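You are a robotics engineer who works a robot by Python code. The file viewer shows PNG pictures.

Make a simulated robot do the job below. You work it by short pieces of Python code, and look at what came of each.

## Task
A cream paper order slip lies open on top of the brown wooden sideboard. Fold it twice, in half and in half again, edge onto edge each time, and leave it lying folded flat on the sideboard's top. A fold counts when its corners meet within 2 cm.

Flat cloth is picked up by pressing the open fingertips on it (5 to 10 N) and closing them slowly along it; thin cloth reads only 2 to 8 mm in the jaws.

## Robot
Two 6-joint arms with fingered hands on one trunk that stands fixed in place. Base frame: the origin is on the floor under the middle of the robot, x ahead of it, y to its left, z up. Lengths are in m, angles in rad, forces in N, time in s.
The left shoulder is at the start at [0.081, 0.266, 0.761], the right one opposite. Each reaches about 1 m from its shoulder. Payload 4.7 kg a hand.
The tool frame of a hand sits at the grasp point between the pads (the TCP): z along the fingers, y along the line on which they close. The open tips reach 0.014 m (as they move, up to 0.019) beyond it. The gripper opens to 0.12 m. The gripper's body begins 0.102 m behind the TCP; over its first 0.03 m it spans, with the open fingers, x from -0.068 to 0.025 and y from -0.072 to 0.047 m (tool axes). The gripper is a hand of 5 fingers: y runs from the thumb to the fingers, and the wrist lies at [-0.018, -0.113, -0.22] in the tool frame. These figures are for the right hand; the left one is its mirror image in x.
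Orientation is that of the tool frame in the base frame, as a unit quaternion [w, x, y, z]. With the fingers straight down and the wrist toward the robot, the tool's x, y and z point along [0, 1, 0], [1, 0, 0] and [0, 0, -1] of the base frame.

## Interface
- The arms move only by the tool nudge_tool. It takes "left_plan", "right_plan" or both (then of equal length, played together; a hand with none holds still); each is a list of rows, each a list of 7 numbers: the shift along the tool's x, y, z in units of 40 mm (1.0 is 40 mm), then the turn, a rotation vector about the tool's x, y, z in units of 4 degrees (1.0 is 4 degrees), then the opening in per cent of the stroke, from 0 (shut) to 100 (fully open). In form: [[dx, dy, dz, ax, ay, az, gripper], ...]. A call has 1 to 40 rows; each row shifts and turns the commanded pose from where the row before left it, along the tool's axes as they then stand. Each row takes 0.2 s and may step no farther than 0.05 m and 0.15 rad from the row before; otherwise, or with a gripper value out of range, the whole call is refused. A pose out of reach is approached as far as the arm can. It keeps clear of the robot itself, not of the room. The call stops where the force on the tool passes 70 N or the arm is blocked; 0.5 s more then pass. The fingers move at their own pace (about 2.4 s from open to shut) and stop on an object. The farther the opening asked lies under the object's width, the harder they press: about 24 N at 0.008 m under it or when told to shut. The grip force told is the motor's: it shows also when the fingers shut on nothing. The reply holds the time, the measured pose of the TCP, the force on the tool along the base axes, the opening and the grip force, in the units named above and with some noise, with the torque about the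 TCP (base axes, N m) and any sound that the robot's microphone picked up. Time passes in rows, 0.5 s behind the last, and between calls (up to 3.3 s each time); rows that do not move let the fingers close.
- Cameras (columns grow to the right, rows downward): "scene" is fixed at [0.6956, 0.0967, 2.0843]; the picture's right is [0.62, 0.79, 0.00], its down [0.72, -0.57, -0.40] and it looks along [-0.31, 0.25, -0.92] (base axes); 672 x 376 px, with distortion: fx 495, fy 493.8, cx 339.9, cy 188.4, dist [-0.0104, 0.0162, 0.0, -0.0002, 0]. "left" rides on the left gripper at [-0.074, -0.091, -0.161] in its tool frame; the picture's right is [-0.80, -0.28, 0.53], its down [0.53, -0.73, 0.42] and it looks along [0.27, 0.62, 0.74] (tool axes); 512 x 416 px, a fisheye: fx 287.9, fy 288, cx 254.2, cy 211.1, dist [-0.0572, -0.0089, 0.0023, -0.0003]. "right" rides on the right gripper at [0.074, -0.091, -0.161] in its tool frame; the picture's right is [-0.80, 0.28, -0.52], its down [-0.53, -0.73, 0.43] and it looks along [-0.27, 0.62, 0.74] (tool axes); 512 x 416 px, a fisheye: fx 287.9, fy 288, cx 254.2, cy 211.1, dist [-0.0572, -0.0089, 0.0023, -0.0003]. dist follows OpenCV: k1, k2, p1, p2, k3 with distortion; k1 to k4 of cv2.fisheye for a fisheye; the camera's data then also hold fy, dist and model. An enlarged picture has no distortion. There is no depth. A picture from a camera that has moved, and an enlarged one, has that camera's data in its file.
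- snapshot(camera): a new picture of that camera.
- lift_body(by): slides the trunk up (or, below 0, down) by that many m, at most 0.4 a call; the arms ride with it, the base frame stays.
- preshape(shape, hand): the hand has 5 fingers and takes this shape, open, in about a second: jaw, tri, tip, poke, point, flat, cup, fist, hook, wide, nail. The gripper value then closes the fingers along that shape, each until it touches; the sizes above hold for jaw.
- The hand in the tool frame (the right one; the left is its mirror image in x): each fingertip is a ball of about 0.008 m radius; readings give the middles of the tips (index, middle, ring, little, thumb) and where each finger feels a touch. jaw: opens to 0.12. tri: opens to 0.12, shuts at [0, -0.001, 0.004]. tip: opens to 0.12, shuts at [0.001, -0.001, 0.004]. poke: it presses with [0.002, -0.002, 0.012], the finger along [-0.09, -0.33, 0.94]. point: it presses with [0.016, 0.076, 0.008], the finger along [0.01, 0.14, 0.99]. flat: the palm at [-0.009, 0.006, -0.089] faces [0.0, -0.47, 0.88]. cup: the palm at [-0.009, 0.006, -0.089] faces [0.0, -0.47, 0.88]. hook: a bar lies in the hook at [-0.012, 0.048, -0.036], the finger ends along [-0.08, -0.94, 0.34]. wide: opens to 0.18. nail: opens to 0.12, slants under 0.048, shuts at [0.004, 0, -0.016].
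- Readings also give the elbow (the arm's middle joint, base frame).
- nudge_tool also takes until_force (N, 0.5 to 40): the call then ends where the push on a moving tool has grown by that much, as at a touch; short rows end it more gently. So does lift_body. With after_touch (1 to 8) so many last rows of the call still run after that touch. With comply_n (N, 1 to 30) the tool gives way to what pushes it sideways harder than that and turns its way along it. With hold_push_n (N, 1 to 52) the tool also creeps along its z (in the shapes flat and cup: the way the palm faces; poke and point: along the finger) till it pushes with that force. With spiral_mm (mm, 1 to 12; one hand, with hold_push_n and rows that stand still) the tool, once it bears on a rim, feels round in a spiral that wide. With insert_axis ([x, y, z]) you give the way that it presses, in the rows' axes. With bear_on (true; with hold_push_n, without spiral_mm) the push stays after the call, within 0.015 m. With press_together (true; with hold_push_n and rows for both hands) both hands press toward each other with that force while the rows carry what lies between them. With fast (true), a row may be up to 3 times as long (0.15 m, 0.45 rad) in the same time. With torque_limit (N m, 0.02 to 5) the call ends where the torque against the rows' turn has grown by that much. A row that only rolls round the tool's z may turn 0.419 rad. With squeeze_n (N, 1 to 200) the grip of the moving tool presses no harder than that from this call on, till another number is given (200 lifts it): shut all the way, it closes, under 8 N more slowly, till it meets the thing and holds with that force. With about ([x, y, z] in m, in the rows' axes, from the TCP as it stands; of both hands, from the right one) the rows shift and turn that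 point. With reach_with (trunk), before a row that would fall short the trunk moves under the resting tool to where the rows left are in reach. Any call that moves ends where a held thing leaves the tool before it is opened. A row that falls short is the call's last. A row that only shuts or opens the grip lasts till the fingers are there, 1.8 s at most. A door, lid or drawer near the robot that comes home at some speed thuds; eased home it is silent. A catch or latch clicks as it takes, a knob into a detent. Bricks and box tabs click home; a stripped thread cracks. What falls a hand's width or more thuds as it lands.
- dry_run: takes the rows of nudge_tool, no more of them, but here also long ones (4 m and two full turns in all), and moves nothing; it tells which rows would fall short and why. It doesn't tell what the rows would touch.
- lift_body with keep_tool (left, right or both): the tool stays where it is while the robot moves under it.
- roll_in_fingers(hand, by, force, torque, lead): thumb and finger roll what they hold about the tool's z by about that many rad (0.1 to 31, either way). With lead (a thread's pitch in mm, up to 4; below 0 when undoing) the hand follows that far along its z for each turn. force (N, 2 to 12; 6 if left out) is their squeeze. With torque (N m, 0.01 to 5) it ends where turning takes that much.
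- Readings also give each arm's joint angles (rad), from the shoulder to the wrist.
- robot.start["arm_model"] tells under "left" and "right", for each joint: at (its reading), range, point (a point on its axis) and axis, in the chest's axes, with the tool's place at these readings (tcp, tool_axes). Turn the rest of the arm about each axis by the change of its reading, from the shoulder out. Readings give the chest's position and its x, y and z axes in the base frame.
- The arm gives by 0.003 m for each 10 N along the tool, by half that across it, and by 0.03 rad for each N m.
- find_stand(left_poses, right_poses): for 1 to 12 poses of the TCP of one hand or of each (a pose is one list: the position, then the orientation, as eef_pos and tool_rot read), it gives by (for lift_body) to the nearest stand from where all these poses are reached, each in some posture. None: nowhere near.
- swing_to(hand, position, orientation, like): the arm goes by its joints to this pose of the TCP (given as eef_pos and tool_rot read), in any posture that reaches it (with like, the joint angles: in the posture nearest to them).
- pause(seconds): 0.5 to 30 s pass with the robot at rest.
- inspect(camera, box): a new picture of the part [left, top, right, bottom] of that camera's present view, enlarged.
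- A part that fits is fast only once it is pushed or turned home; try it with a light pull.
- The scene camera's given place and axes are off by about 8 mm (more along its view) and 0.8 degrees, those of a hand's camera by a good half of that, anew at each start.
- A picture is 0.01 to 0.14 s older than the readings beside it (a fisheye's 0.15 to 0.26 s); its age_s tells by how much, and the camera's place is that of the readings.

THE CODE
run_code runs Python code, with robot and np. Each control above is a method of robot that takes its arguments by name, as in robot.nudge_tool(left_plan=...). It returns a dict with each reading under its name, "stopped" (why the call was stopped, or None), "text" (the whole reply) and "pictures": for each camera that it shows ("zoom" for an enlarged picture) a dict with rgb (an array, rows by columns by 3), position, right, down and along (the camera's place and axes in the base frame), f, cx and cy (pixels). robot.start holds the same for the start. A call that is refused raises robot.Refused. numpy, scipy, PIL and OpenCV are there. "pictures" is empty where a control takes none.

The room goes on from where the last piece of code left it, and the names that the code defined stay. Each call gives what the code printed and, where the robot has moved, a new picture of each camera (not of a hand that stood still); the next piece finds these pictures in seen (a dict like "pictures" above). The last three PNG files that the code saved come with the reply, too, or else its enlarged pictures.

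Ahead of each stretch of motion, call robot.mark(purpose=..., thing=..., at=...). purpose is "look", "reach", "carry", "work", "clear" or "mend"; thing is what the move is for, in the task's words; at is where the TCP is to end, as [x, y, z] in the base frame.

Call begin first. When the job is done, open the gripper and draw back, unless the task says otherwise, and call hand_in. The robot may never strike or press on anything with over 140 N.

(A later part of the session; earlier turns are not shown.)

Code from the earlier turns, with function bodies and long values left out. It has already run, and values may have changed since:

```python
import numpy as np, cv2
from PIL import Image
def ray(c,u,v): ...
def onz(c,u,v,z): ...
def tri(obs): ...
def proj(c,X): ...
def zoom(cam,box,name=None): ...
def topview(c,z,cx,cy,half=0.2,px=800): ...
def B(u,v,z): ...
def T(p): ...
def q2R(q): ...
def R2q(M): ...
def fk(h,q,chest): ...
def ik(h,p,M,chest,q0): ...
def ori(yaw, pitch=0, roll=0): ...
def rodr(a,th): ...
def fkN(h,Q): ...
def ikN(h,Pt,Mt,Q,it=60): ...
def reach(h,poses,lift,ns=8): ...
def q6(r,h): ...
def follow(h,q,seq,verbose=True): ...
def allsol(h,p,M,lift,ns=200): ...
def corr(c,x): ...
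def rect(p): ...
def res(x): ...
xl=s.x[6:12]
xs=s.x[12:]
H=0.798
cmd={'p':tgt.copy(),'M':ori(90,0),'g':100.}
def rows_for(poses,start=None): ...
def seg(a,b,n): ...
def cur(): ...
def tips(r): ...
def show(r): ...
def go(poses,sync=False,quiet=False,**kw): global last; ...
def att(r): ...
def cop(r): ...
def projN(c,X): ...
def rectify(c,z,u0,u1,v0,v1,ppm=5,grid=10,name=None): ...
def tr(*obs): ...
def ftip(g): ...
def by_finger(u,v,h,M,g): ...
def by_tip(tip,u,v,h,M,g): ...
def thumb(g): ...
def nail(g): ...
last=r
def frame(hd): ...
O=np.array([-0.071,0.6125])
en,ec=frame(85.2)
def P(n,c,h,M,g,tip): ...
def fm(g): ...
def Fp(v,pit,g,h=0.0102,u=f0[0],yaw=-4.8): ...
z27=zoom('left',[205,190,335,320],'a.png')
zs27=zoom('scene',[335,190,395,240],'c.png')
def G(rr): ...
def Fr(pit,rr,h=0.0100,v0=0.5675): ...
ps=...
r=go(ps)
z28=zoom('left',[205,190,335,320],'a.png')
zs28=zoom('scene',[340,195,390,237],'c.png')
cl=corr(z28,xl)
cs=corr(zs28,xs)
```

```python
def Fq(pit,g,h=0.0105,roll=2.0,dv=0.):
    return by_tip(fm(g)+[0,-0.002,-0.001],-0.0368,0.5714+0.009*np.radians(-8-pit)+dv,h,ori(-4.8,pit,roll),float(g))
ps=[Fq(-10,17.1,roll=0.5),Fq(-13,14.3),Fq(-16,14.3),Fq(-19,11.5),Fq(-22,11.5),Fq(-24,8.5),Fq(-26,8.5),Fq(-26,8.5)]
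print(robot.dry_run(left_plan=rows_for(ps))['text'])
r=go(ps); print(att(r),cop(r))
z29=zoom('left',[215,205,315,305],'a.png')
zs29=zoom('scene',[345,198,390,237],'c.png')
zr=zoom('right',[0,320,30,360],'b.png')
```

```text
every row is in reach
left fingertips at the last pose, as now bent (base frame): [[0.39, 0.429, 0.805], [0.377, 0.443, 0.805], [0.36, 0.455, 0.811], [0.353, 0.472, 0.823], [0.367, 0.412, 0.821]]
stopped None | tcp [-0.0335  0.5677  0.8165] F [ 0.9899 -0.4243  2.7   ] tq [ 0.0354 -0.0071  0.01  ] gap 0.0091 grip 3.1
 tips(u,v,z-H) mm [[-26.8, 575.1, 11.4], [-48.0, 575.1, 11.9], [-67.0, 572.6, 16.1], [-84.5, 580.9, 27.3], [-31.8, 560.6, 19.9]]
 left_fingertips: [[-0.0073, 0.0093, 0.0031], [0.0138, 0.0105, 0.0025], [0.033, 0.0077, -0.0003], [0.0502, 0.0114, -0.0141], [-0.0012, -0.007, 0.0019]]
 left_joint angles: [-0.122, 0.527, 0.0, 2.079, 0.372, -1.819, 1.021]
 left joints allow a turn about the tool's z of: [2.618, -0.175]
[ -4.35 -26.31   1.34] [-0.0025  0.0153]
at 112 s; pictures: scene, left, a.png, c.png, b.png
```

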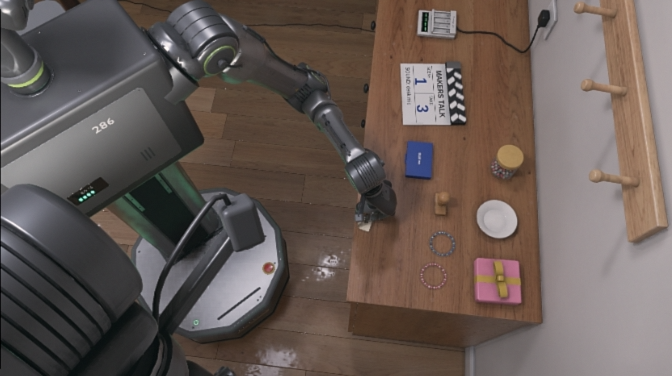

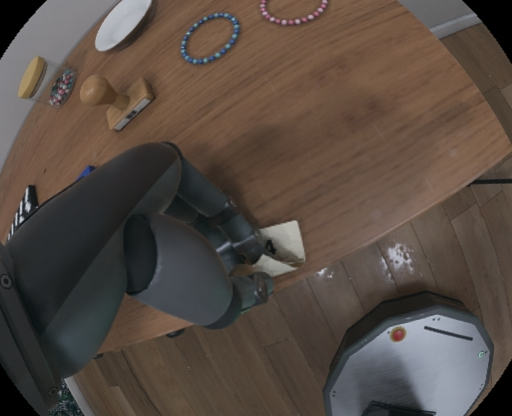

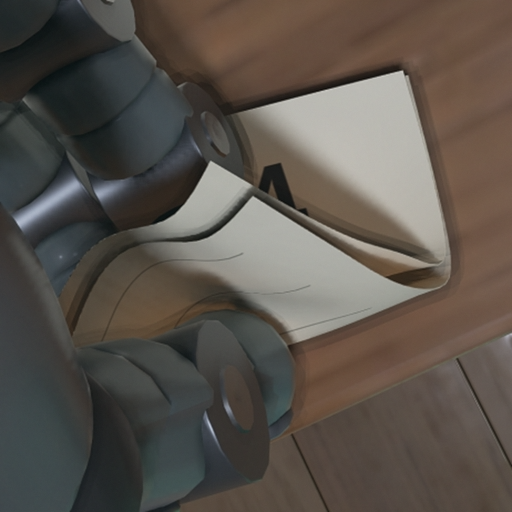

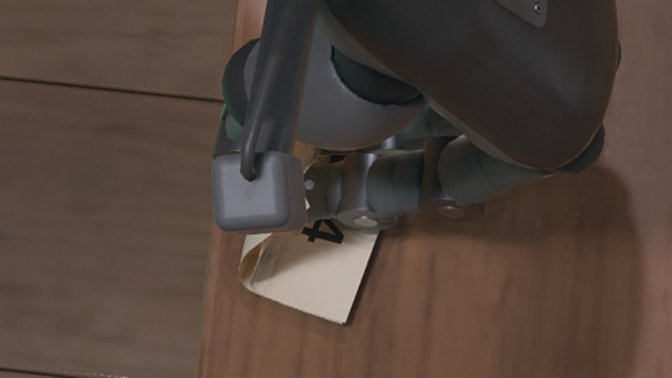

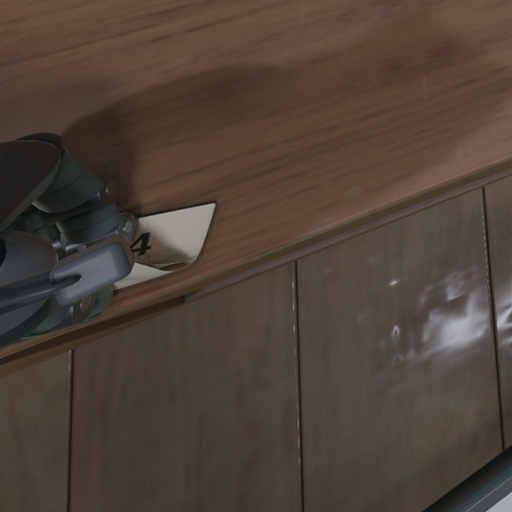

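```python
cl=corr(z29,xl);cs=corr(zs29,xs)
print('cam',T(cl['position']))
print('far corner',tr((cl,406,71),(cs,345,323)),'fold',tr((cl,449,280),(cs,239,272)))
for h in (0.002,0.006,0.01): print(h,[np.round(T(onz(cl,u,v,H+h))*1000,1)[:2].tolist() for u,v in [(406,71),(441,262),(448,285),(292,345),(230,114)]])
for h in (0.025,0.03,0.035,0.04): print(h,[np.round(T(onz(cl,u,v,H+h))*1000,1)[:2].tolist() for u,v in [(252,196),(211,161),(195,241),(135,244)]])
rectify(cl,H+0.002,-80,30,530,620,ppm=6,name='b.png');
```

```text
cam [0.0468 0.5642 0.9997]
far corner ([6.3, 588.4, -1.4], np.float64(0.6)) fold ([0.5, 558.1, 13.4], np.float64(1.3))
0.002 [[6.6, 588.5], [-1.8, 561.9], [-2.4, 558.5], [-27.9, 560.5], [-20.7, 595.5]]
0.006 [[7.4, 588.0], [-0.8, 561.9], [-1.4, 558.7], [-26.4, 560.5], [-19.3, 594.9]]
0.01 [[8.2, 587.5], [0.2, 562.0], [-0.4, 558.8], [-24.9, 560.6], [-18.0, 594.3]]
0.025 [[-15.2, 580.7], [-18.3, 587.5], [-25.4, 578.9], [-33.7, 582.4]]
0.03 [[-13.4, 580.3], [-16.5, 586.9], [-23.4, 578.5], [-31.5, 581.9]]
0.035 [[-11.7, 579.8], [-14.6, 586.2], [-21.4, 578.1], [-29.2, 581.4]]
0.04 [[-9.9, 579.3], [-12.8, 585.5], [-19.3, 577.7], [-26.9, 580.9]]
at 112 s; pictures: b.png
```

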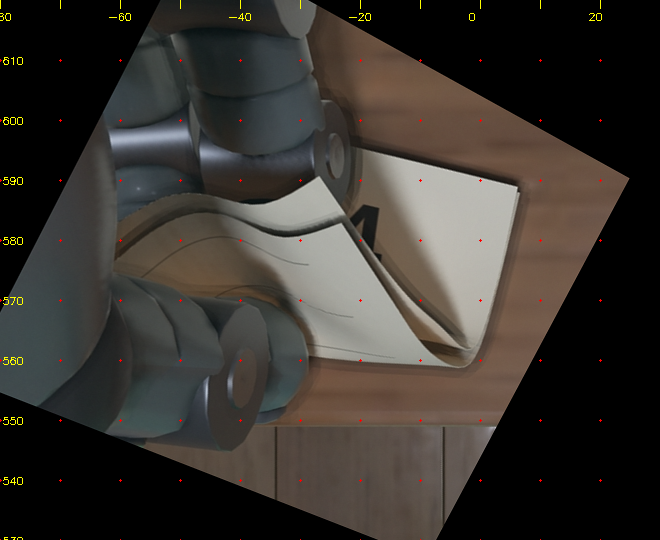

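```python
ps=[Fq(-24,12,dv=0.002),Fq(-22,16,dv=0.006),Fq(-20,20,dv=0.011),Fq(-18,24,dv=0.016),Fq(-16,27,dv=0.021),Fq(-14,30,dv=0.026),Fq(-13,30,dv=0.029),Fq(-13,30,dv=0.03)]
r=go(ps); print(att(r),cop(r))
z30=zoom('left',[210,200,320,310],'a.png')
zs30=zoom('scene',[350,198,400,237],'c.png')
rectify(corr(z30,xl),H+0.002,-80,30,550,640,ppm=6,name='b.png');
```

```text
stopped None | tcp [-0.0313  0.5817  0.8213] F [-1.1314 -1.8385 10.7   ] tq [ 0.2687 -0.0849  0.    ] gap 0.0381 grip 0.1
 tips(u,v,z-H) mm [[-26.4, 608.3, 13.2], [-46.0, 607.7, 12.4], [-66.1, 605.0, 18.1], [-83.8, 610.6, 31.4], [-28.5, 553.7, 25.6]]
 left_fingertips: [[-0.007, 0.0277, 0.0039], [0.0125, 0.0288, 0.0049], [0.0329, 0.0264, 0.0001], [0.0505, 0.0302, -0.014], [-0.0008, -0.028, 0.004]]
 left_touch: [[-0.0124, 0.0281, 0.0142], -, -, -, -]
 left_joint angles: [-0.173, 0.421, 0.0, 2.161, 0.07, -1.728, 0.944]
 left joints allow a turn about the tool's z of: [2.793, -0.349]
[ -4.38 -12.88   1.33] [0.0094 0.0275]
at 114 s; pictures: scene, left, a.png, c.png, b.png
```

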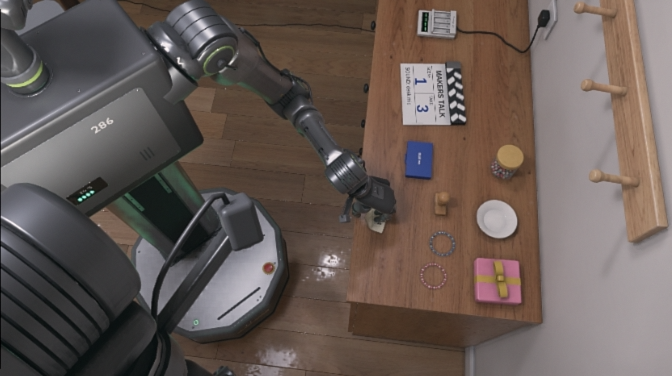

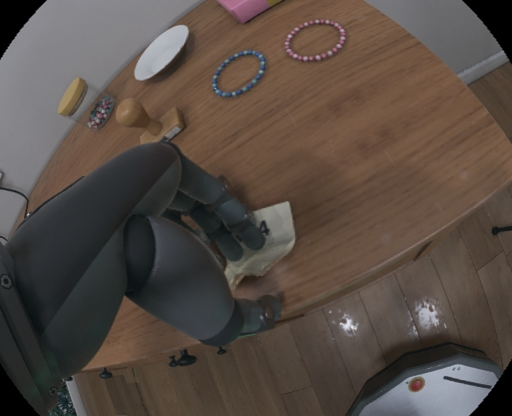

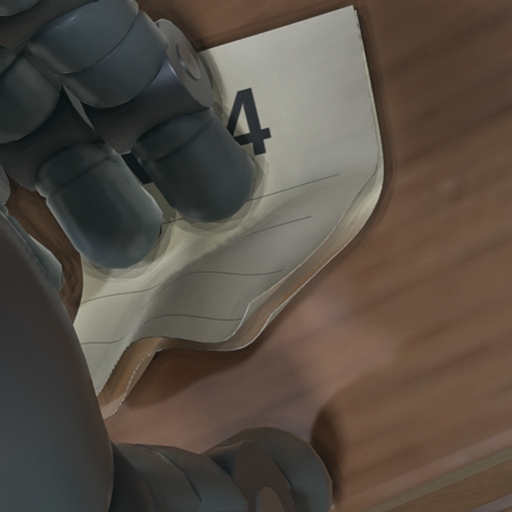

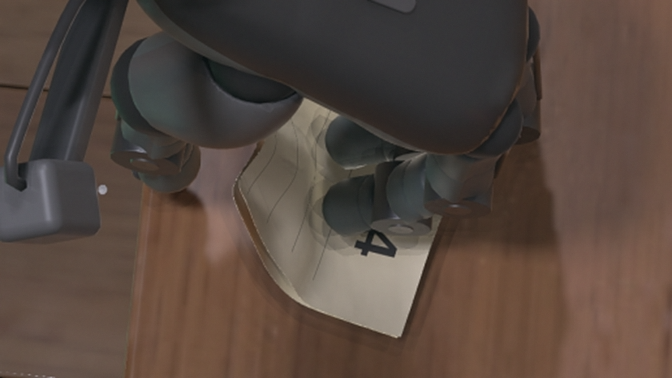

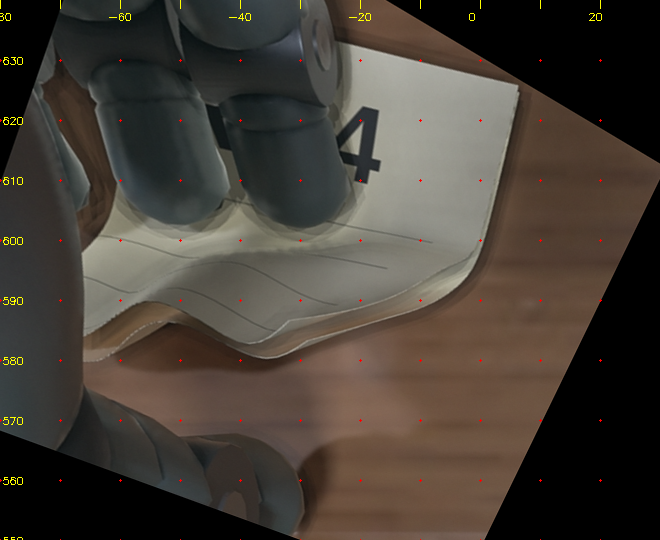

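```python
def setframe(corner,hd):
    global O,en,ec
    en,ec=frame(90+hd); O=np.array(corner)-0.062*en-0.0753*ec
def nc(x): return np.round([(np.array(x[:2])-O)@en*1000,(np.array(x[:2])-O)@ec*1000],1)
setframe((0.0063,0.6257),14.3)
print([nc(t) for t in tips(last)])
ind=np.array([-0.007,0.0285,0.0047])
a=cur(); b1=(a[0]+B(0,0.002,0.018),ori(-2,-11,1),31.); b=P(0.052,0.047,0.040,ori(14.3,-5,0),33.,ind+[0,0.001,0])
robot.mark(purpose='mend',thing='order slip',at=P(0.053,0.045,0.011,ori(14.3,-5,0),33.,ind)[0].tolist())
ps=[(p,M,33.) for p,M,g in seg(a,b1,3)+seg(b1,b,4)]
r=go(ps)
z31=zoom('left',[215,215,335,335],'a.png')
zs31=zoom('scene',[350,198,400,237],'c.png')
rectify(corr(z31,xl),H+0.002,-90,20,550,650,ppm=6,name='b.png');
```

```text
[array([34.6, 50.3]), array([15.8, 45. ]), array([-3.1, 37.4]), array([-21.6,  38.4]), array([46.1, -3.1])]
stopped None | tcp [-0.0231  0.5749  0.8439] F [ 0.0707 -0.6364  0.4   ] tq [ 0.0141 -0.0141  0.05  ] gap 0.0396 grip 0.1
 tips(u,v,z-H) mm [[-9.6, 599.9, 38.9], [-28.6, 604.5, 38.7], [-48.1, 611.6, 43.4], [-63.5, 619.4, 57.4], [-30.6, 546.8, 46.2]]
 left_fingertips: [[-0.0068, 0.028, 0.0045], [0.0127, 0.0278, 0.0048], [0.0334, 0.0293, 0.0], [0.0503, 0.0317, -0.0143], [0.0002, -0.029, 0.0023]]
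 left_joint angles: [-0.255, 0.438, 0.0, 2.269, 0.094, -1.536, 0.691]
 left joints allow a turn about the tool's z of: [2.618, -0.873]
at 116 s; pictures: scene, left, a.png, c.png, b.png
```

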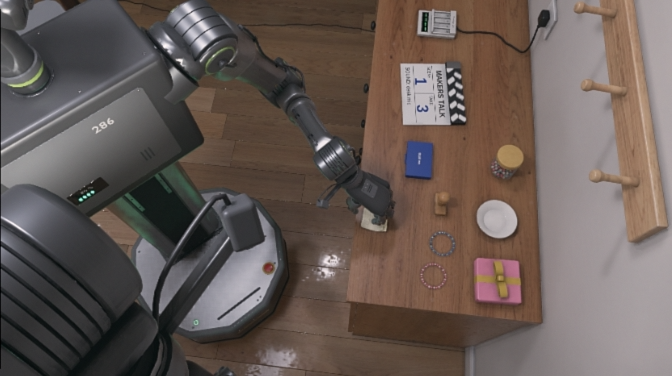

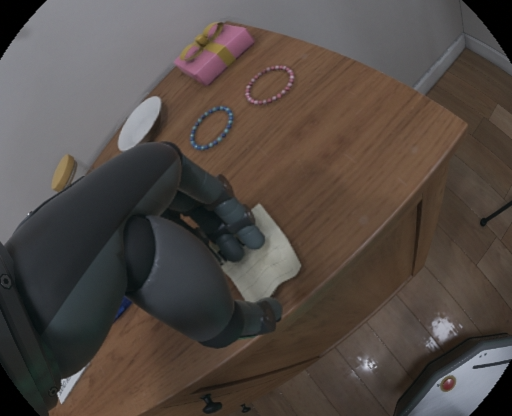

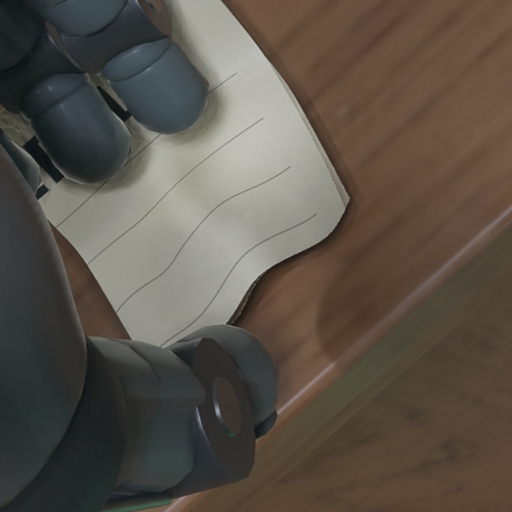

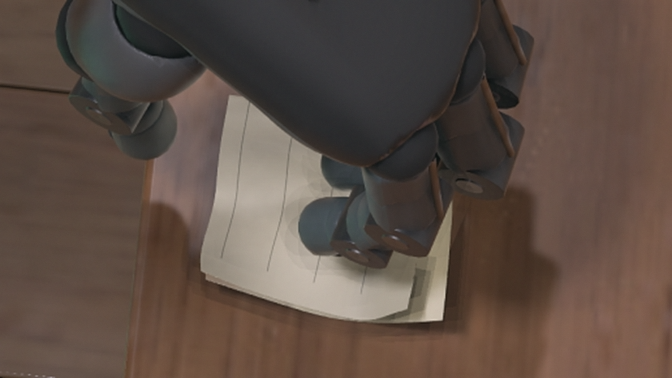

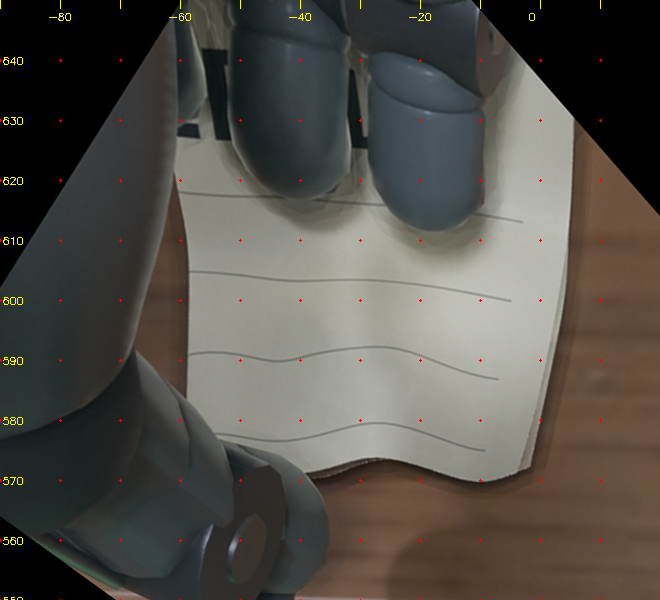

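```python
z31=zoom('left',[228,195,318,285],'a.png')
zs31=zoom('scene',[354,203,394,237],'c.png')
z31b=zoom('left',[215,245,305,315],'b.png')
```

```text
at 116 s; pictures: a.png, c.png, b.png
```

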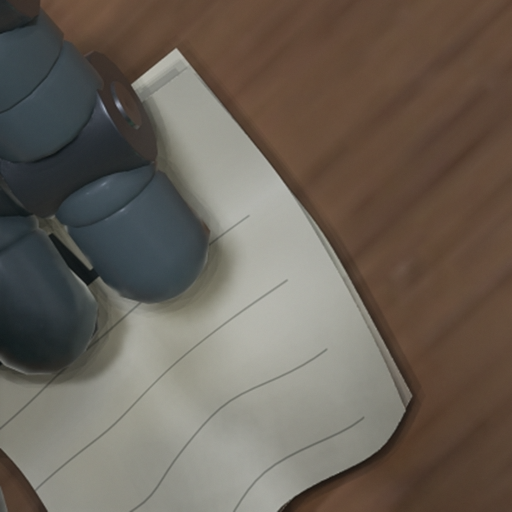

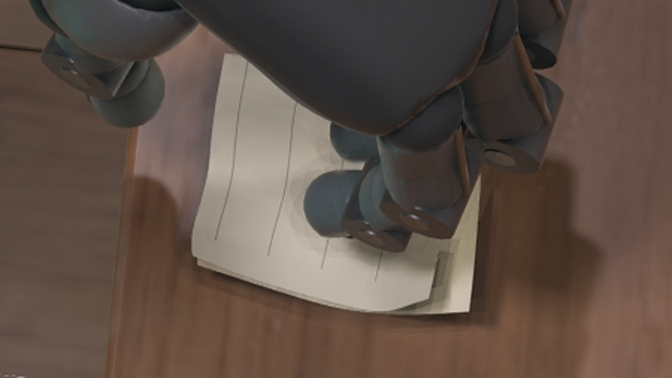

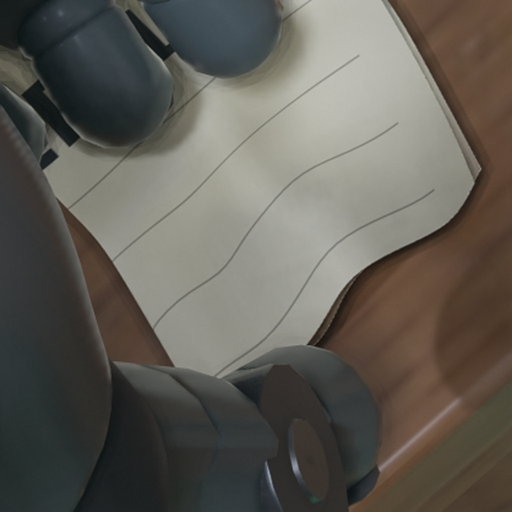

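```python
cl=corr(z31,xl);cs=corr(zs31,xs)
print('lower far',tr((cl,176,48),(cs,470,312)))
print('upper far',tr((cl,190,66),(cs,431,299)))
print('upper near',tr((cl,406,410),(cs,195,257)))
print('lower near',tr((cl,412,397),(cs,197,265)))
for a_,b_ in [((249,215),(376,281)),((287,280),(322,269)),((327,349),(268,255)),((364,418),(216,240))]: print('line end',tr((cl,*a_),(cs,*b_)))
print('apex near',T(onz(cs,225,53,H+0.004)))
```

```text
lower far ([7.7, 634.3, 19.0], np.float64(0.5))
upper far ([8.1, 624.2, 26.6], np.float64(0.6))
upper near ([-2.0, 567.3, 11.3], np.float64(0.4))
lower near ([-0.1, 568.0, 11.3], np.float64(0.5))
line end ([-2.7, 611.7, 4.3], np.float64(0.2))
line end ([-4.4, 598.4, 4.7], np.float64(0.1))
line end ([-6.2, 584.9, 5.8], np.float64(0.2))
line end ([-7.8, 571.9, 8.6], np.float64(0.3))
apex near [-0.0581  0.5693  0.802 ]
at 116 s; pictures: none, as the robot has not moved
```

```python
ind=np.array([-0.0068,0.028,0.0045])
M=ori(8,-5,0.6)
a=cur(); b=by_tip(ind,-0.018,0.6145,0.030,M,33.); b2=by_tip(ind,-0.018,0.6145,0.008,M,33.)
robot.mark(purpose='reach',thing='order slip',at=b2[0].tolist())
r=go(seg(a,b,3)+seg(b,b2,8),until_force=5); print(att(r),cop(r))
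z32=zoom('left',[210,200,320,310],'a.png')
zs32=zoom('scene',[350,198,400,237],'c.png')
rectify(corr(z32,xl),H+0.002,-80,30,560,650,ppm=6,name='b.png');
```

```text
stopped stopped in row 11 (left hand): the force on the tool changed by as much as was asked; the commanded pose now lies on the row's line, as far along as the tool got | tcp [-0.0269  0.59    0.8166] F [-0.495  -0.2121  2.9   ] tq [ 0.1061 -0.0071  0.04  ] gap 0.0393 grip 0.0
 tips(u,v,z-H) mm [[-16.2, 616.2, 11.6], [-36.1, 619.0, 12.3], [-55.7, 623.7, 16.4], [-71.8, 629.7, 30.6], [-32.3, 561.4, 16.5]]
 left_fingertips: [[-0.0068, 0.028, 0.0045], [0.0133, 0.0278, 0.004], [0.0334, 0.0293, 0.0], [0.0503, 0.0317, -0.0143], [0.0012, -0.0288, 0.0047]]
 left_joint angles: [-0.243, 0.403, 0.0, 2.178, 0.021, -1.499, 0.757]
 left joints allow a turn about the tool's z of: [2.618, -0.873]
 stopped in row 11 (left hand): the force on the tool changed by as much as was asked; the commanded pose now lies on the row's line, as far along as the tool got
[ 8.26 -5.02  0.56] [0.0048 0.0376]
at 119 s; pictures: scene, left, a.png, c.png, b.png
```

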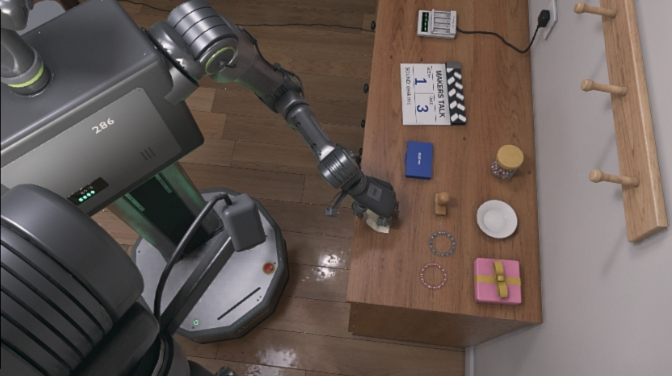

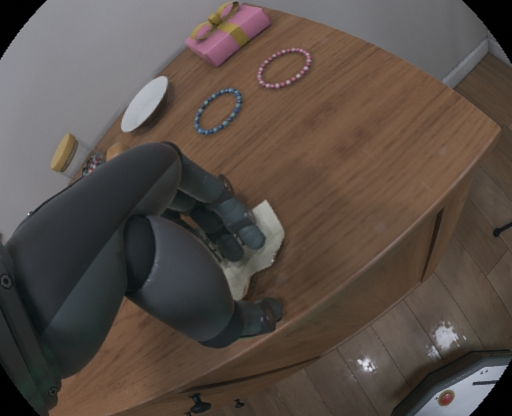

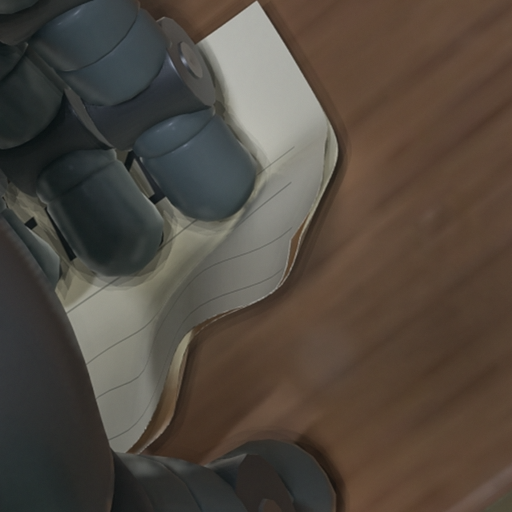

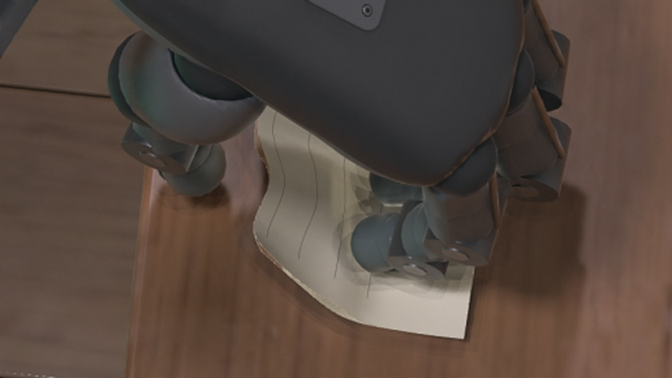

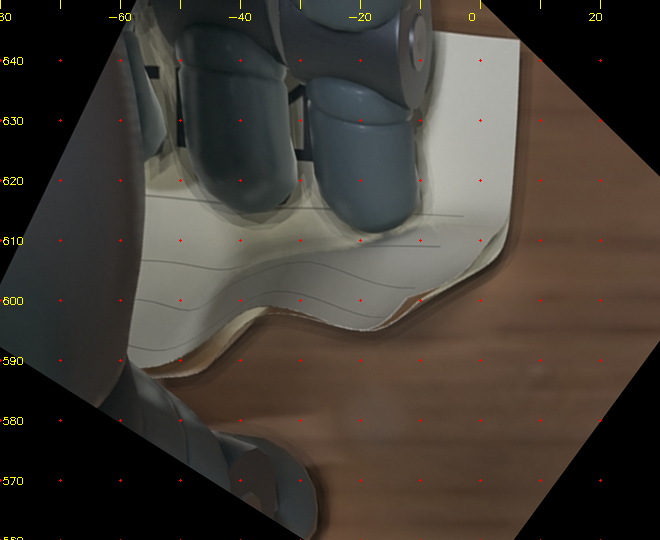

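```python
f0=tips(last)[:2].mean(0); print(f0)
def Fq(pit,g,h=0.0098,roll=0.3,dv=0.):
    return by_tip(fm(g)+[0,-0.001 if g<20 else 0,-0.001 if g<20 else -0.0005],f0[0],f0[1]+0.009*np.radians(-5-pit)+dv,h,ori(8,pit,roll),float(g))
ps=[Fq(-4,33),Fq(-3,28),Fq(-3,23),Fq(-6,19.5),Fq(-11,16.3),Fq(-15,16.3),Fq(-18,13.3),Fq(-22,13.3),Fq(-25,10.3),Fq(-28,10.3),Fq(-28,10.3)]
print(robot.dry_run(left_plan=rows_for(ps))['text'])
robot.mark(purpose='work',thing='order slip',at=ps[-1][0].tolist())
r=go(ps); print(att(r),cop(r))
z33=zoom('left',[215,205,315,305],'a.png')
zs33=zoom('scene',[355,203,400,240],'c.png')
rectify(corr(z33,xl),H+0.002,-80,30,570,660,ppm=6,name='b.png');
```

```text
[-0.0262  0.6176  0.81  ]
every row is in reach
left fingertips at the last pose, as now bent (base frame): [[0.436, 0.458, 0.8], [0.424, 0.474, 0.8], [0.414, 0.492, 0.804], [0.412, 0.511, 0.815], [0.391, 0.435, 0.827]]
stopped None | tcp [-0.0252  0.6106  0.8172] F [0.7071 0.2828 1.8   ] tq [ 0.0071  0.0071 -0.04  ] gap 0.0099 grip 1.1
 tips(u,v,z-H) mm [[-16.9, 615.5, 10.7], [-36.6, 622.4, 11.1], [-56.8, 622.7, 15.0], [-72.3, 633.8, 25.9], [-27.1, 602.0, 21.2]]
 left_fingertips: [[-0.0075, 0.0093, 0.0047], [0.0129, 0.0127, 0.0024], [0.033, 0.0085, 0.0002], [0.0499, 0.0112, -0.0136], [0.0006, -0.0087, 0.0023]]
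 left_joint angles: [-0.045, 0.609, 0.0, 1.948, 0.511, -1.723, 0.824]
 left joints allow a turn about the tool's z of: [2.269, -0.349]
[  8.26 -27.79  -0.07] [-0.0094  0.0017]
at 122 s; pictures: scene, left, a.png, c.png, b.png
```

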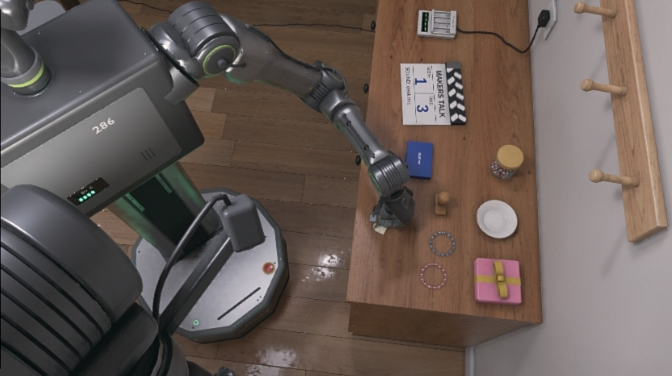

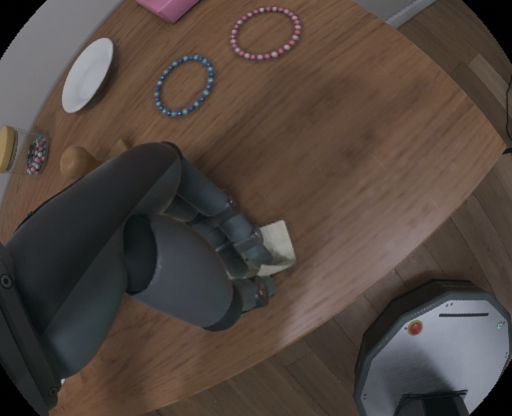

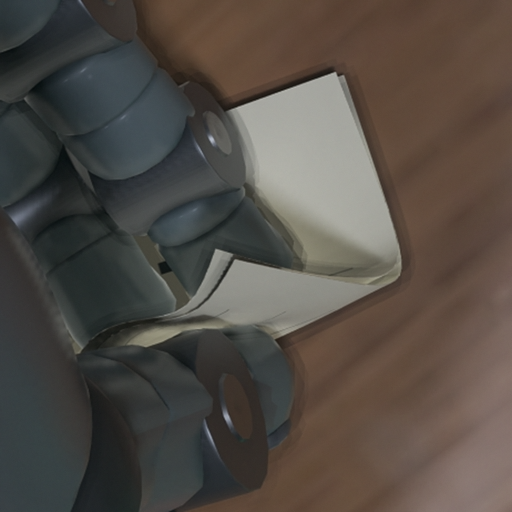

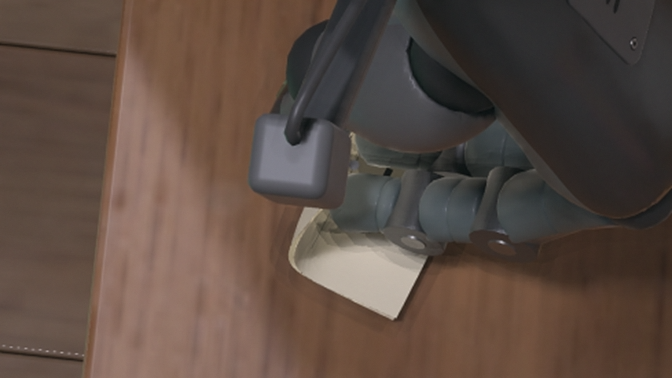

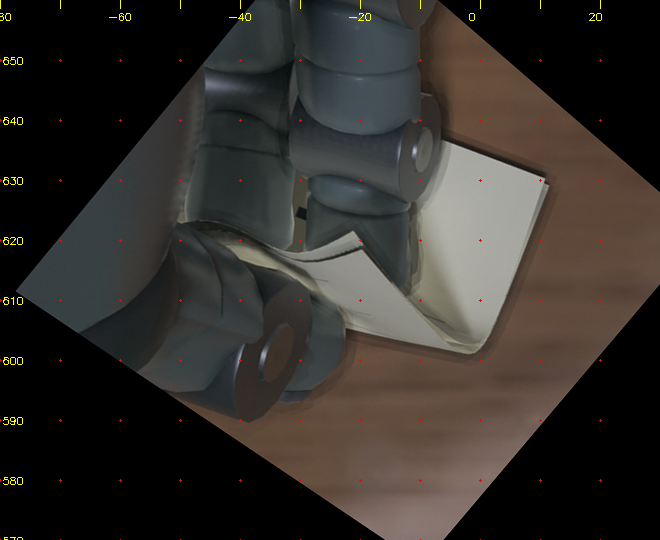

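```python
def Fy(yaw,pit,g,h,dv=0.,du=0.):
    return by_tip(fm(g)+[0,-0.001 if g<20 else 0,-0.001 if g<20 else -0.0005],f0[0]+du,f0[1]+0.009*np.radians(-5-pit)+dv,h,ori(yaw,pit,0.3),float(g))
ps=[Fy(10,-27,14,0.0102),Fy(14,-25,19,0.0106),Fy(18,-23,24,0.011),Fy(22,-21,29,0.0112),Fy(26,-19,34,0.0114),Fy(30,-17,38,0.0114),Fy(33,-15,42,0.0114),
    Fy(34,-14,42,0.016),Fy(35,-13,42,0.024),Fy(36,-12,42,0.034,0.001,0.001),Fy(37,-12,42,0.044,0.003,0.002),Fy(38,-12,42,0.054,0.007,0.005),Fy(39,-12,42,0.060,0.012,0.009)]
robot.mark(purpose='reach',thing='order slip',at=ps[-1][0].tolist())
r=go(ps); print(att(r))
z34=zoom('left',[215,215,335,335],'a.png')
zs34=zoom('scene',[355,203,405,243],'c.png')
rectify(corr(z34,xl),H+0.002,-90,30,560,670,ppm=6,name='b.png');
```

```text
stopped None | tcp [-0.0378  0.6039  0.8699] F [ 0.      0.4243 -0.3   ] tq [-0.0071 -0.0354  0.02  ] gap 0.0497 grip 0.0
 tips(u,v,z-H) mm [[-12.5, 624.5, 59.9], [-28.2, 636.6, 60.9], [-42.9, 650.4, 64.6], [-52.1, 666.0, 78.5], [-59.9, 577.3, 74.9]]
 left_fingertips: [[-0.0065, 0.0338, 0.005], [0.0133, 0.033, 0.0042], [0.0334, 0.0336, 0.0003], [0.0505, 0.0367, -0.0146], [0.0003, -0.0344, 0.0044]]
 left_joint angles: [-0.194, 0.738, 0.0, 2.189, 0.571, -1.45, 0.445]
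 left joints allow a turn about the tool's z of: [1.92, -0.873]
[ 39.28 -12.19   0.12]
at 126 s; pictures: scene, left, a.png, c.png, b.png
```

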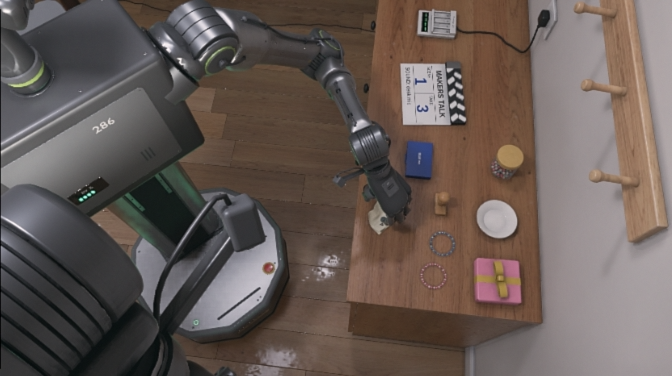

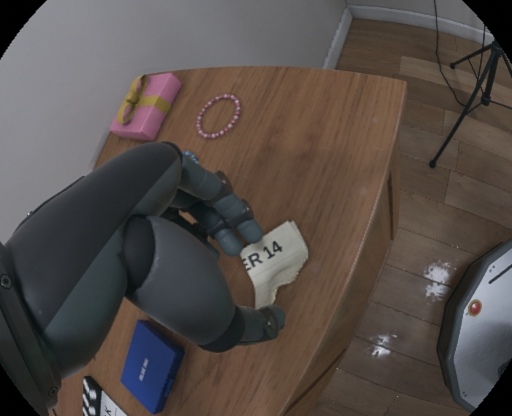

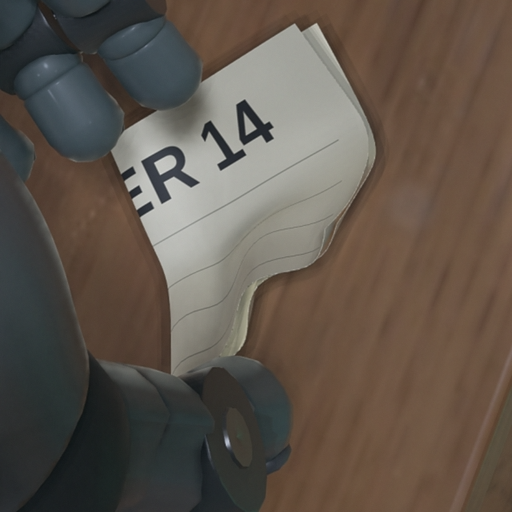

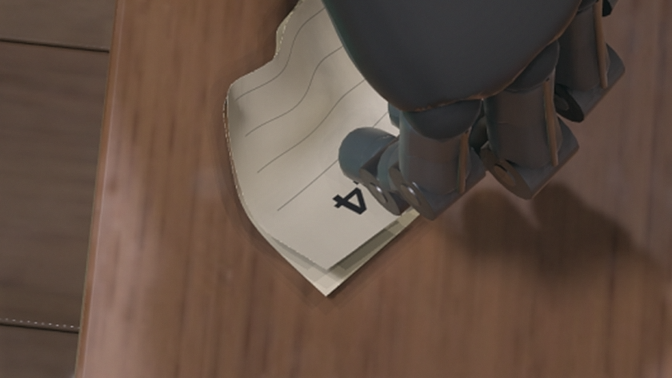

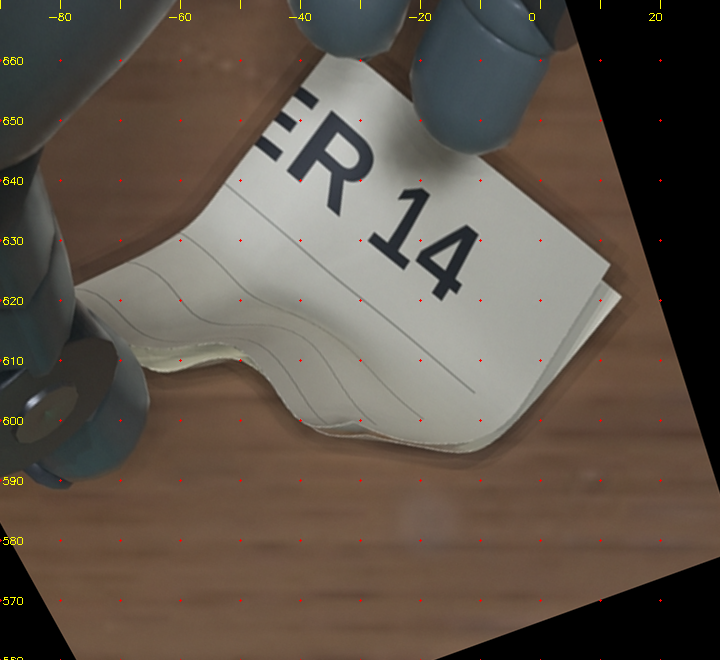

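```python
z35=zoom('left',[245,240,320,315],'a.png')
zs35=zoom('scene',[362,199,398,237],'c.png')
```

```text
at 126 s; pictures: a.png, c.png
```

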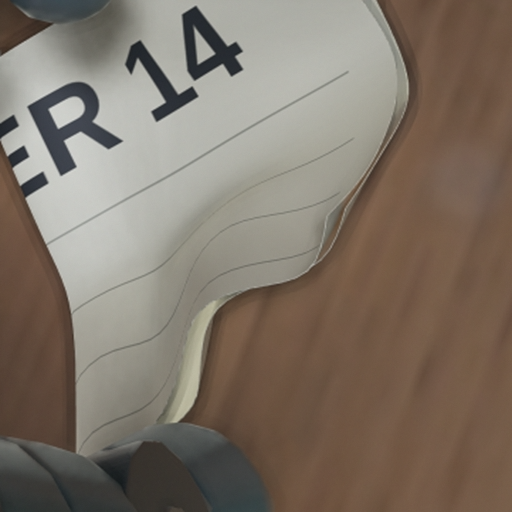

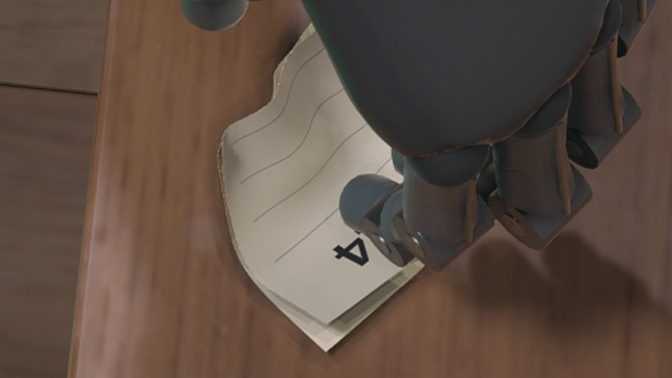

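```python
cl=corr(z35,xl);cs=corr(zs35,xs)
for nm,a_,b_ in [('l1',(348,71),(275,262)),('l2',(353,138),(254,222)),('l3',(340,192),(241,183)),('l4',(319,247),(231,145)),('corner',(328,214),(223,135)),('dent',(215,300),(272,100)),('dent2',(205,305),(272,100))]:
    print(nm,tr((cl,*a_),(cs,*b_)))
c4=corr(z34,xl)
print('far lower',tr((c4,316,23),(cs,327,352)),'far upper',tr((c4,295,23),(cs,329,324)))
print('cam',T(cl['position']))
for h in (0.02,0.025,0.03,0.035):
    print(h,[np.round(T(onz(cl,u,v,H+h))*1000)[:2].tolist() for u,v in [(328,214),(310,268),(255,288),(215,300),(195,370),(170,420),(77,455)]])
    print('   ',[np.round(T(onz(cs,u,v,H+h))*1000)[:2].tolist() for u,v in [(223,135),(250,113),(272,100),(277,68),(300,35),(312,22)]])
print([np.round(T(onz(cl,u,v,H+0.002))*1000)[:2].tolist() for u,v in [(48,244),(64,285),(72,314)]])
```

```text
l1 ([-10.2, 601.7, 7.1], np.float64(1.3))
l2 ([-18.3, 594.7, 14.9], np.float64(1.3))
l3 ([-25.0, 589.8, 26.3], np.float64(1.3))
l4 ([-31.4, 585.8, 38.0], np.float64(1.3))
corner ([-27.4, 582.2, 52.7], np.float64(0.2))
dent ([-42.9, 594.8, 42.7], np.float64(0.1))
dent2 ([-43.3, 595.1, 43.2], np.float64(0.8))
far lower ([13.6, 618.0, 6.0], np.float64(1.1)) far upper ([10.4, 617.0, 19.9], np.float64(0.8))
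cam [-0.0134  0.5143  1.0469]
0.02 [[-30.0, 593.0], [-37.0, 593.0], [-42.0, 599.0], [-46.0, 604.0], [-56.0, 603.0], [-63.0, 603.0], [-73.0, 614.0]]
    [[-40.0, 583.0], [-47.0, 590.0], [-51.0, 595.0], [-61.0, 596.0], [-71.0, 601.0], [-76.0, 604.0]]
0.025 [[-29.0, 592.0], [-36.0, 591.0], [-42.0, 597.0], [-46.0, 602.0], [-55.0, 601.0], [-62.0, 601.0], [-72.0, 612.0]]
    [[-38.0, 583.0], [-45.0, 590.0], [-49.0, 595.0], [-59.0, 596.0], [-69.0, 601.0], [-74.0, 604.0]]
0.03 [[-29.0, 590.0], [-36.0, 590.0], [-41.0, 595.0], [-45.0, 600.0], [-54.0, 599.0], [-61.0, 600.0], [-71.0, 610.0]]
    [[-36.0, 583.0], [-43.0, 589.0], [-48.0, 595.0], [-57.0, 596.0], [-67.0, 601.0], [-72.0, 604.0]]
0.035 [[-29.0, 588.0], [-35.0, 588.0], [-41.0, 594.0], [-44.0, 598.0], [-53.0, 597.0], [-60.0, 598.0], [-69.0, 608.0]]
    [[-34.0, 583.0], [-41.0, 589.0], [-46.0, 595.0], [-55.0, 595.0], [-65.0, 601.0], [-70.0, 604.0]]
[[-53.0, 639.0], [-57.0, 634.0], [-60.0, 631.0]]
at 126 s; pictures: none, as the robot has not moved
```

```python
setframe((0.013,0.6195),41.)
pin=np.array([0.0,0.001,0.0035])   # pinch point in the tool frame
def PP(n,c,h,pit,g,yaw=41.,roll=0.): return P(n/1000,c/1000,h/1000,ori(yaw,pit,roll),float(g),pin)
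a=cur(); b=PP(32,13,50,26,33); c_=PP(32,23.5,29,28,31)
ps=seg(a,b,10)+seg(b,c_,4)
robot.mark(purpose='reach',thing='order slip',at=c_[0].tolist())
print(robot.dry_run(left_plan=rows_for(ps+seg(c_,PP(32,66,60,-25,0),10)+seg(PP(32,66,60,-25,0),PP(32,63,17,-34,0),6)))['text'])
r=go(ps,until_force=5); print([np.r_[nc(t),round((t[2]-H)*1000,1)] for t in tips(r)])
z36=zoom('left',[215,215,325,325],'a.png')
zs36=zoom('scene',[355,195,405,240],'c.png')
```

```text
every row is in reach
left fingertips at the last pose, as now bent (base frame): [[0.458, 0.454, 0.795], [0.456, 0.473, 0.795], [0.458, 0.494, 0.799], [0.468, 0.511, 0.809], [0.401, 0.457, 0.834]]
stopped None | tcp [-0.047   0.599   0.8295] F [ 0.2828  0.4243 -0.2   ] tq [-0.0212  0.0354  0.01  ] gap 0.0375 grip 0.0
 tips(u,v,z-H) mm [[-24.7, 614.0, 40.2], [-39.9, 626.9, 39.9], [-55.8, 639.7, 44.1], [-70.6, 647.4, 59.1], [-62.6, 582.0, 13.9]]
 left_fingertips: [[-0.0069, 0.0271, 0.0044], [0.013, 0.0267, 0.0045], [0.0334, 0.0279, 0.0003], [0.0496, 0.0314, -0.0148], [0.0006, -0.0286, 0.0048]]
 left_joint angles: [-0.565, 0.532, 0.0, 2.054, 0.115, -0.342, 0.422]
 left joints allow a turn about the tool's z of: [0.0, -2.269]
[array([37.1, 46.4, 40.2]), array([17.2, 46.2, 39.9]), array([-3.2, 45.4, 44.1]), array([-19.5,  41.5,  59.1]), array([29.5, -2.6, 13.9])]
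at 129 s; pictures: scene, left, a.png, c.png
```

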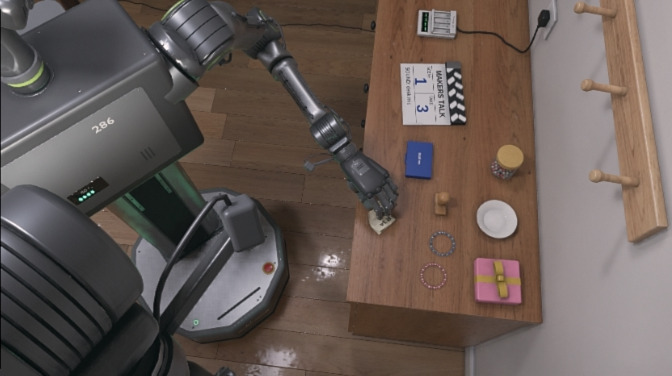

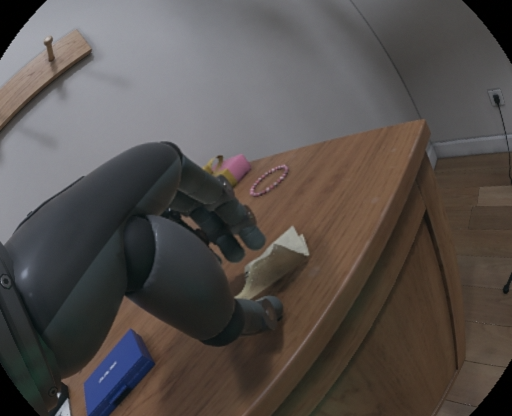

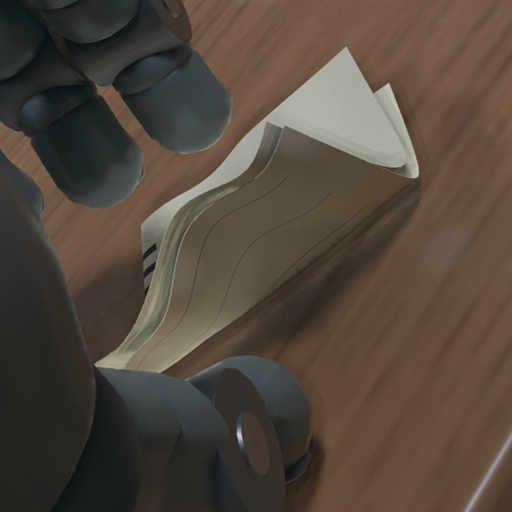

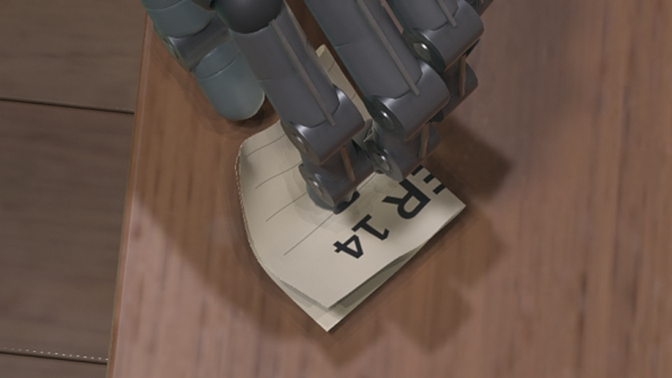

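```python
c6=corr(z36,xl);c5=corr(z35,xl);c4=corr(z34,xl)
def trn(*obs):
    X,e=tri(obs); X=T(X); return np.r_[nc(X),round((X[2]-H)*1000,1)],round(e[0]*1000,1)
print('corner',trn((c6,268,122),(c5,328,214)))
print('dent',trn((c6,185,205),(c5,205,305)))
print('far lower',trn((c6,389,83),(c4,316,23)),'far upper',trn((c6,346,47),(c4,295,23)))
im=z36['rgb'].copy()
Mh=q2R(last['left_tool_rot']);ph=np.array(last['left_eef_pos'])
for t in ([0,-0.002,0.0035],[0,-0.002,-0.005],[-0.007,0.001,0.0035],[0.013,0.001,0.0035]):
    uv=proj(c6,ph+Mh@np.array(t)); cv2.circle(im,(int(uv[0]),int(uv[1])),4,(255,0,0),-1)
Image.fromarray(im).save('a.png')
```

```text
corner (array([53.9, 23.6, 39.8]), np.float64(1.3))
dent (array([34.2, 21.7, 36. ]), np.float64(2.1))
far lower (array([62.8, 76.3,  2.2]), np.float64(1.1)) far upper (array([61. , 73.5, 16.1]), np.float64(1.0))
at 129 s; pictures: a.png
```

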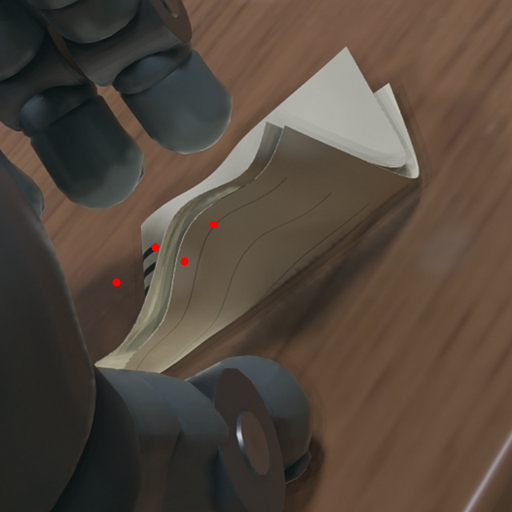

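```python
ps=[PP(32,23.5,29,28,25),PP(32,24,28,28,19),PP(32,24.7,26.8,28,13),PP(32,25,26.3,28,9),PP(32,25,26.3,28,9)]
r=go(ps,quiet=True)
r=go([PP(32,25,26.3,28,0)]*3,squeeze_n=6); print([np.r_[nc(t),round((t[2]-H)*1000,1)] for t in tips(r)])
z37=zoom('left',[215,215,325,325],'a.png')
zs37=zoom('scene',[355,195,405,240],'c.png')
```

```text
stopped None | tcp [-0.0439  0.6     0.8266] F [-0.5657 -0.2828 -0.3   ] tq [-0.0283 -0.0141 -0.01  ] gap 0.0 grip 6.0
 tips(u,v,z-H) mm [[-31.5, 602.9, 27.2], [-49.3, 613.4, 27.5], [-68.6, 623.1, 27.8], [-85.1, 631.3, 42.8], [-47.4, 595.7, 21.5]]
 left_mean force: [-0.1, -0.05, -0.06]
 left_fingertips: [[-0.0074, 0.0085, 0.0061], [0.0129, 0.0053, 0.004], [0.0338, 0.0006, 0.0011], [0.0515, 0.0034, -0.0145], [-0.0002, -0.0082, 0.0037]]
 left_joint angles: [-0.557, 0.522, 0.0, 2.047, 0.124, -0.346, 0.407]
 left joints allow a turn about the tool's z of: [0.175, -2.269]
[array([39.3, 33.5, 27.2]), array([19. , 29.9, 27.5]), array([-1.9, 24.5, 27.8]), array([-19.7,  19.9,  42.8]), array([32. , 17.7, 21.5])]
at 133 s; pictures: scene, left, a.png, c.png
```

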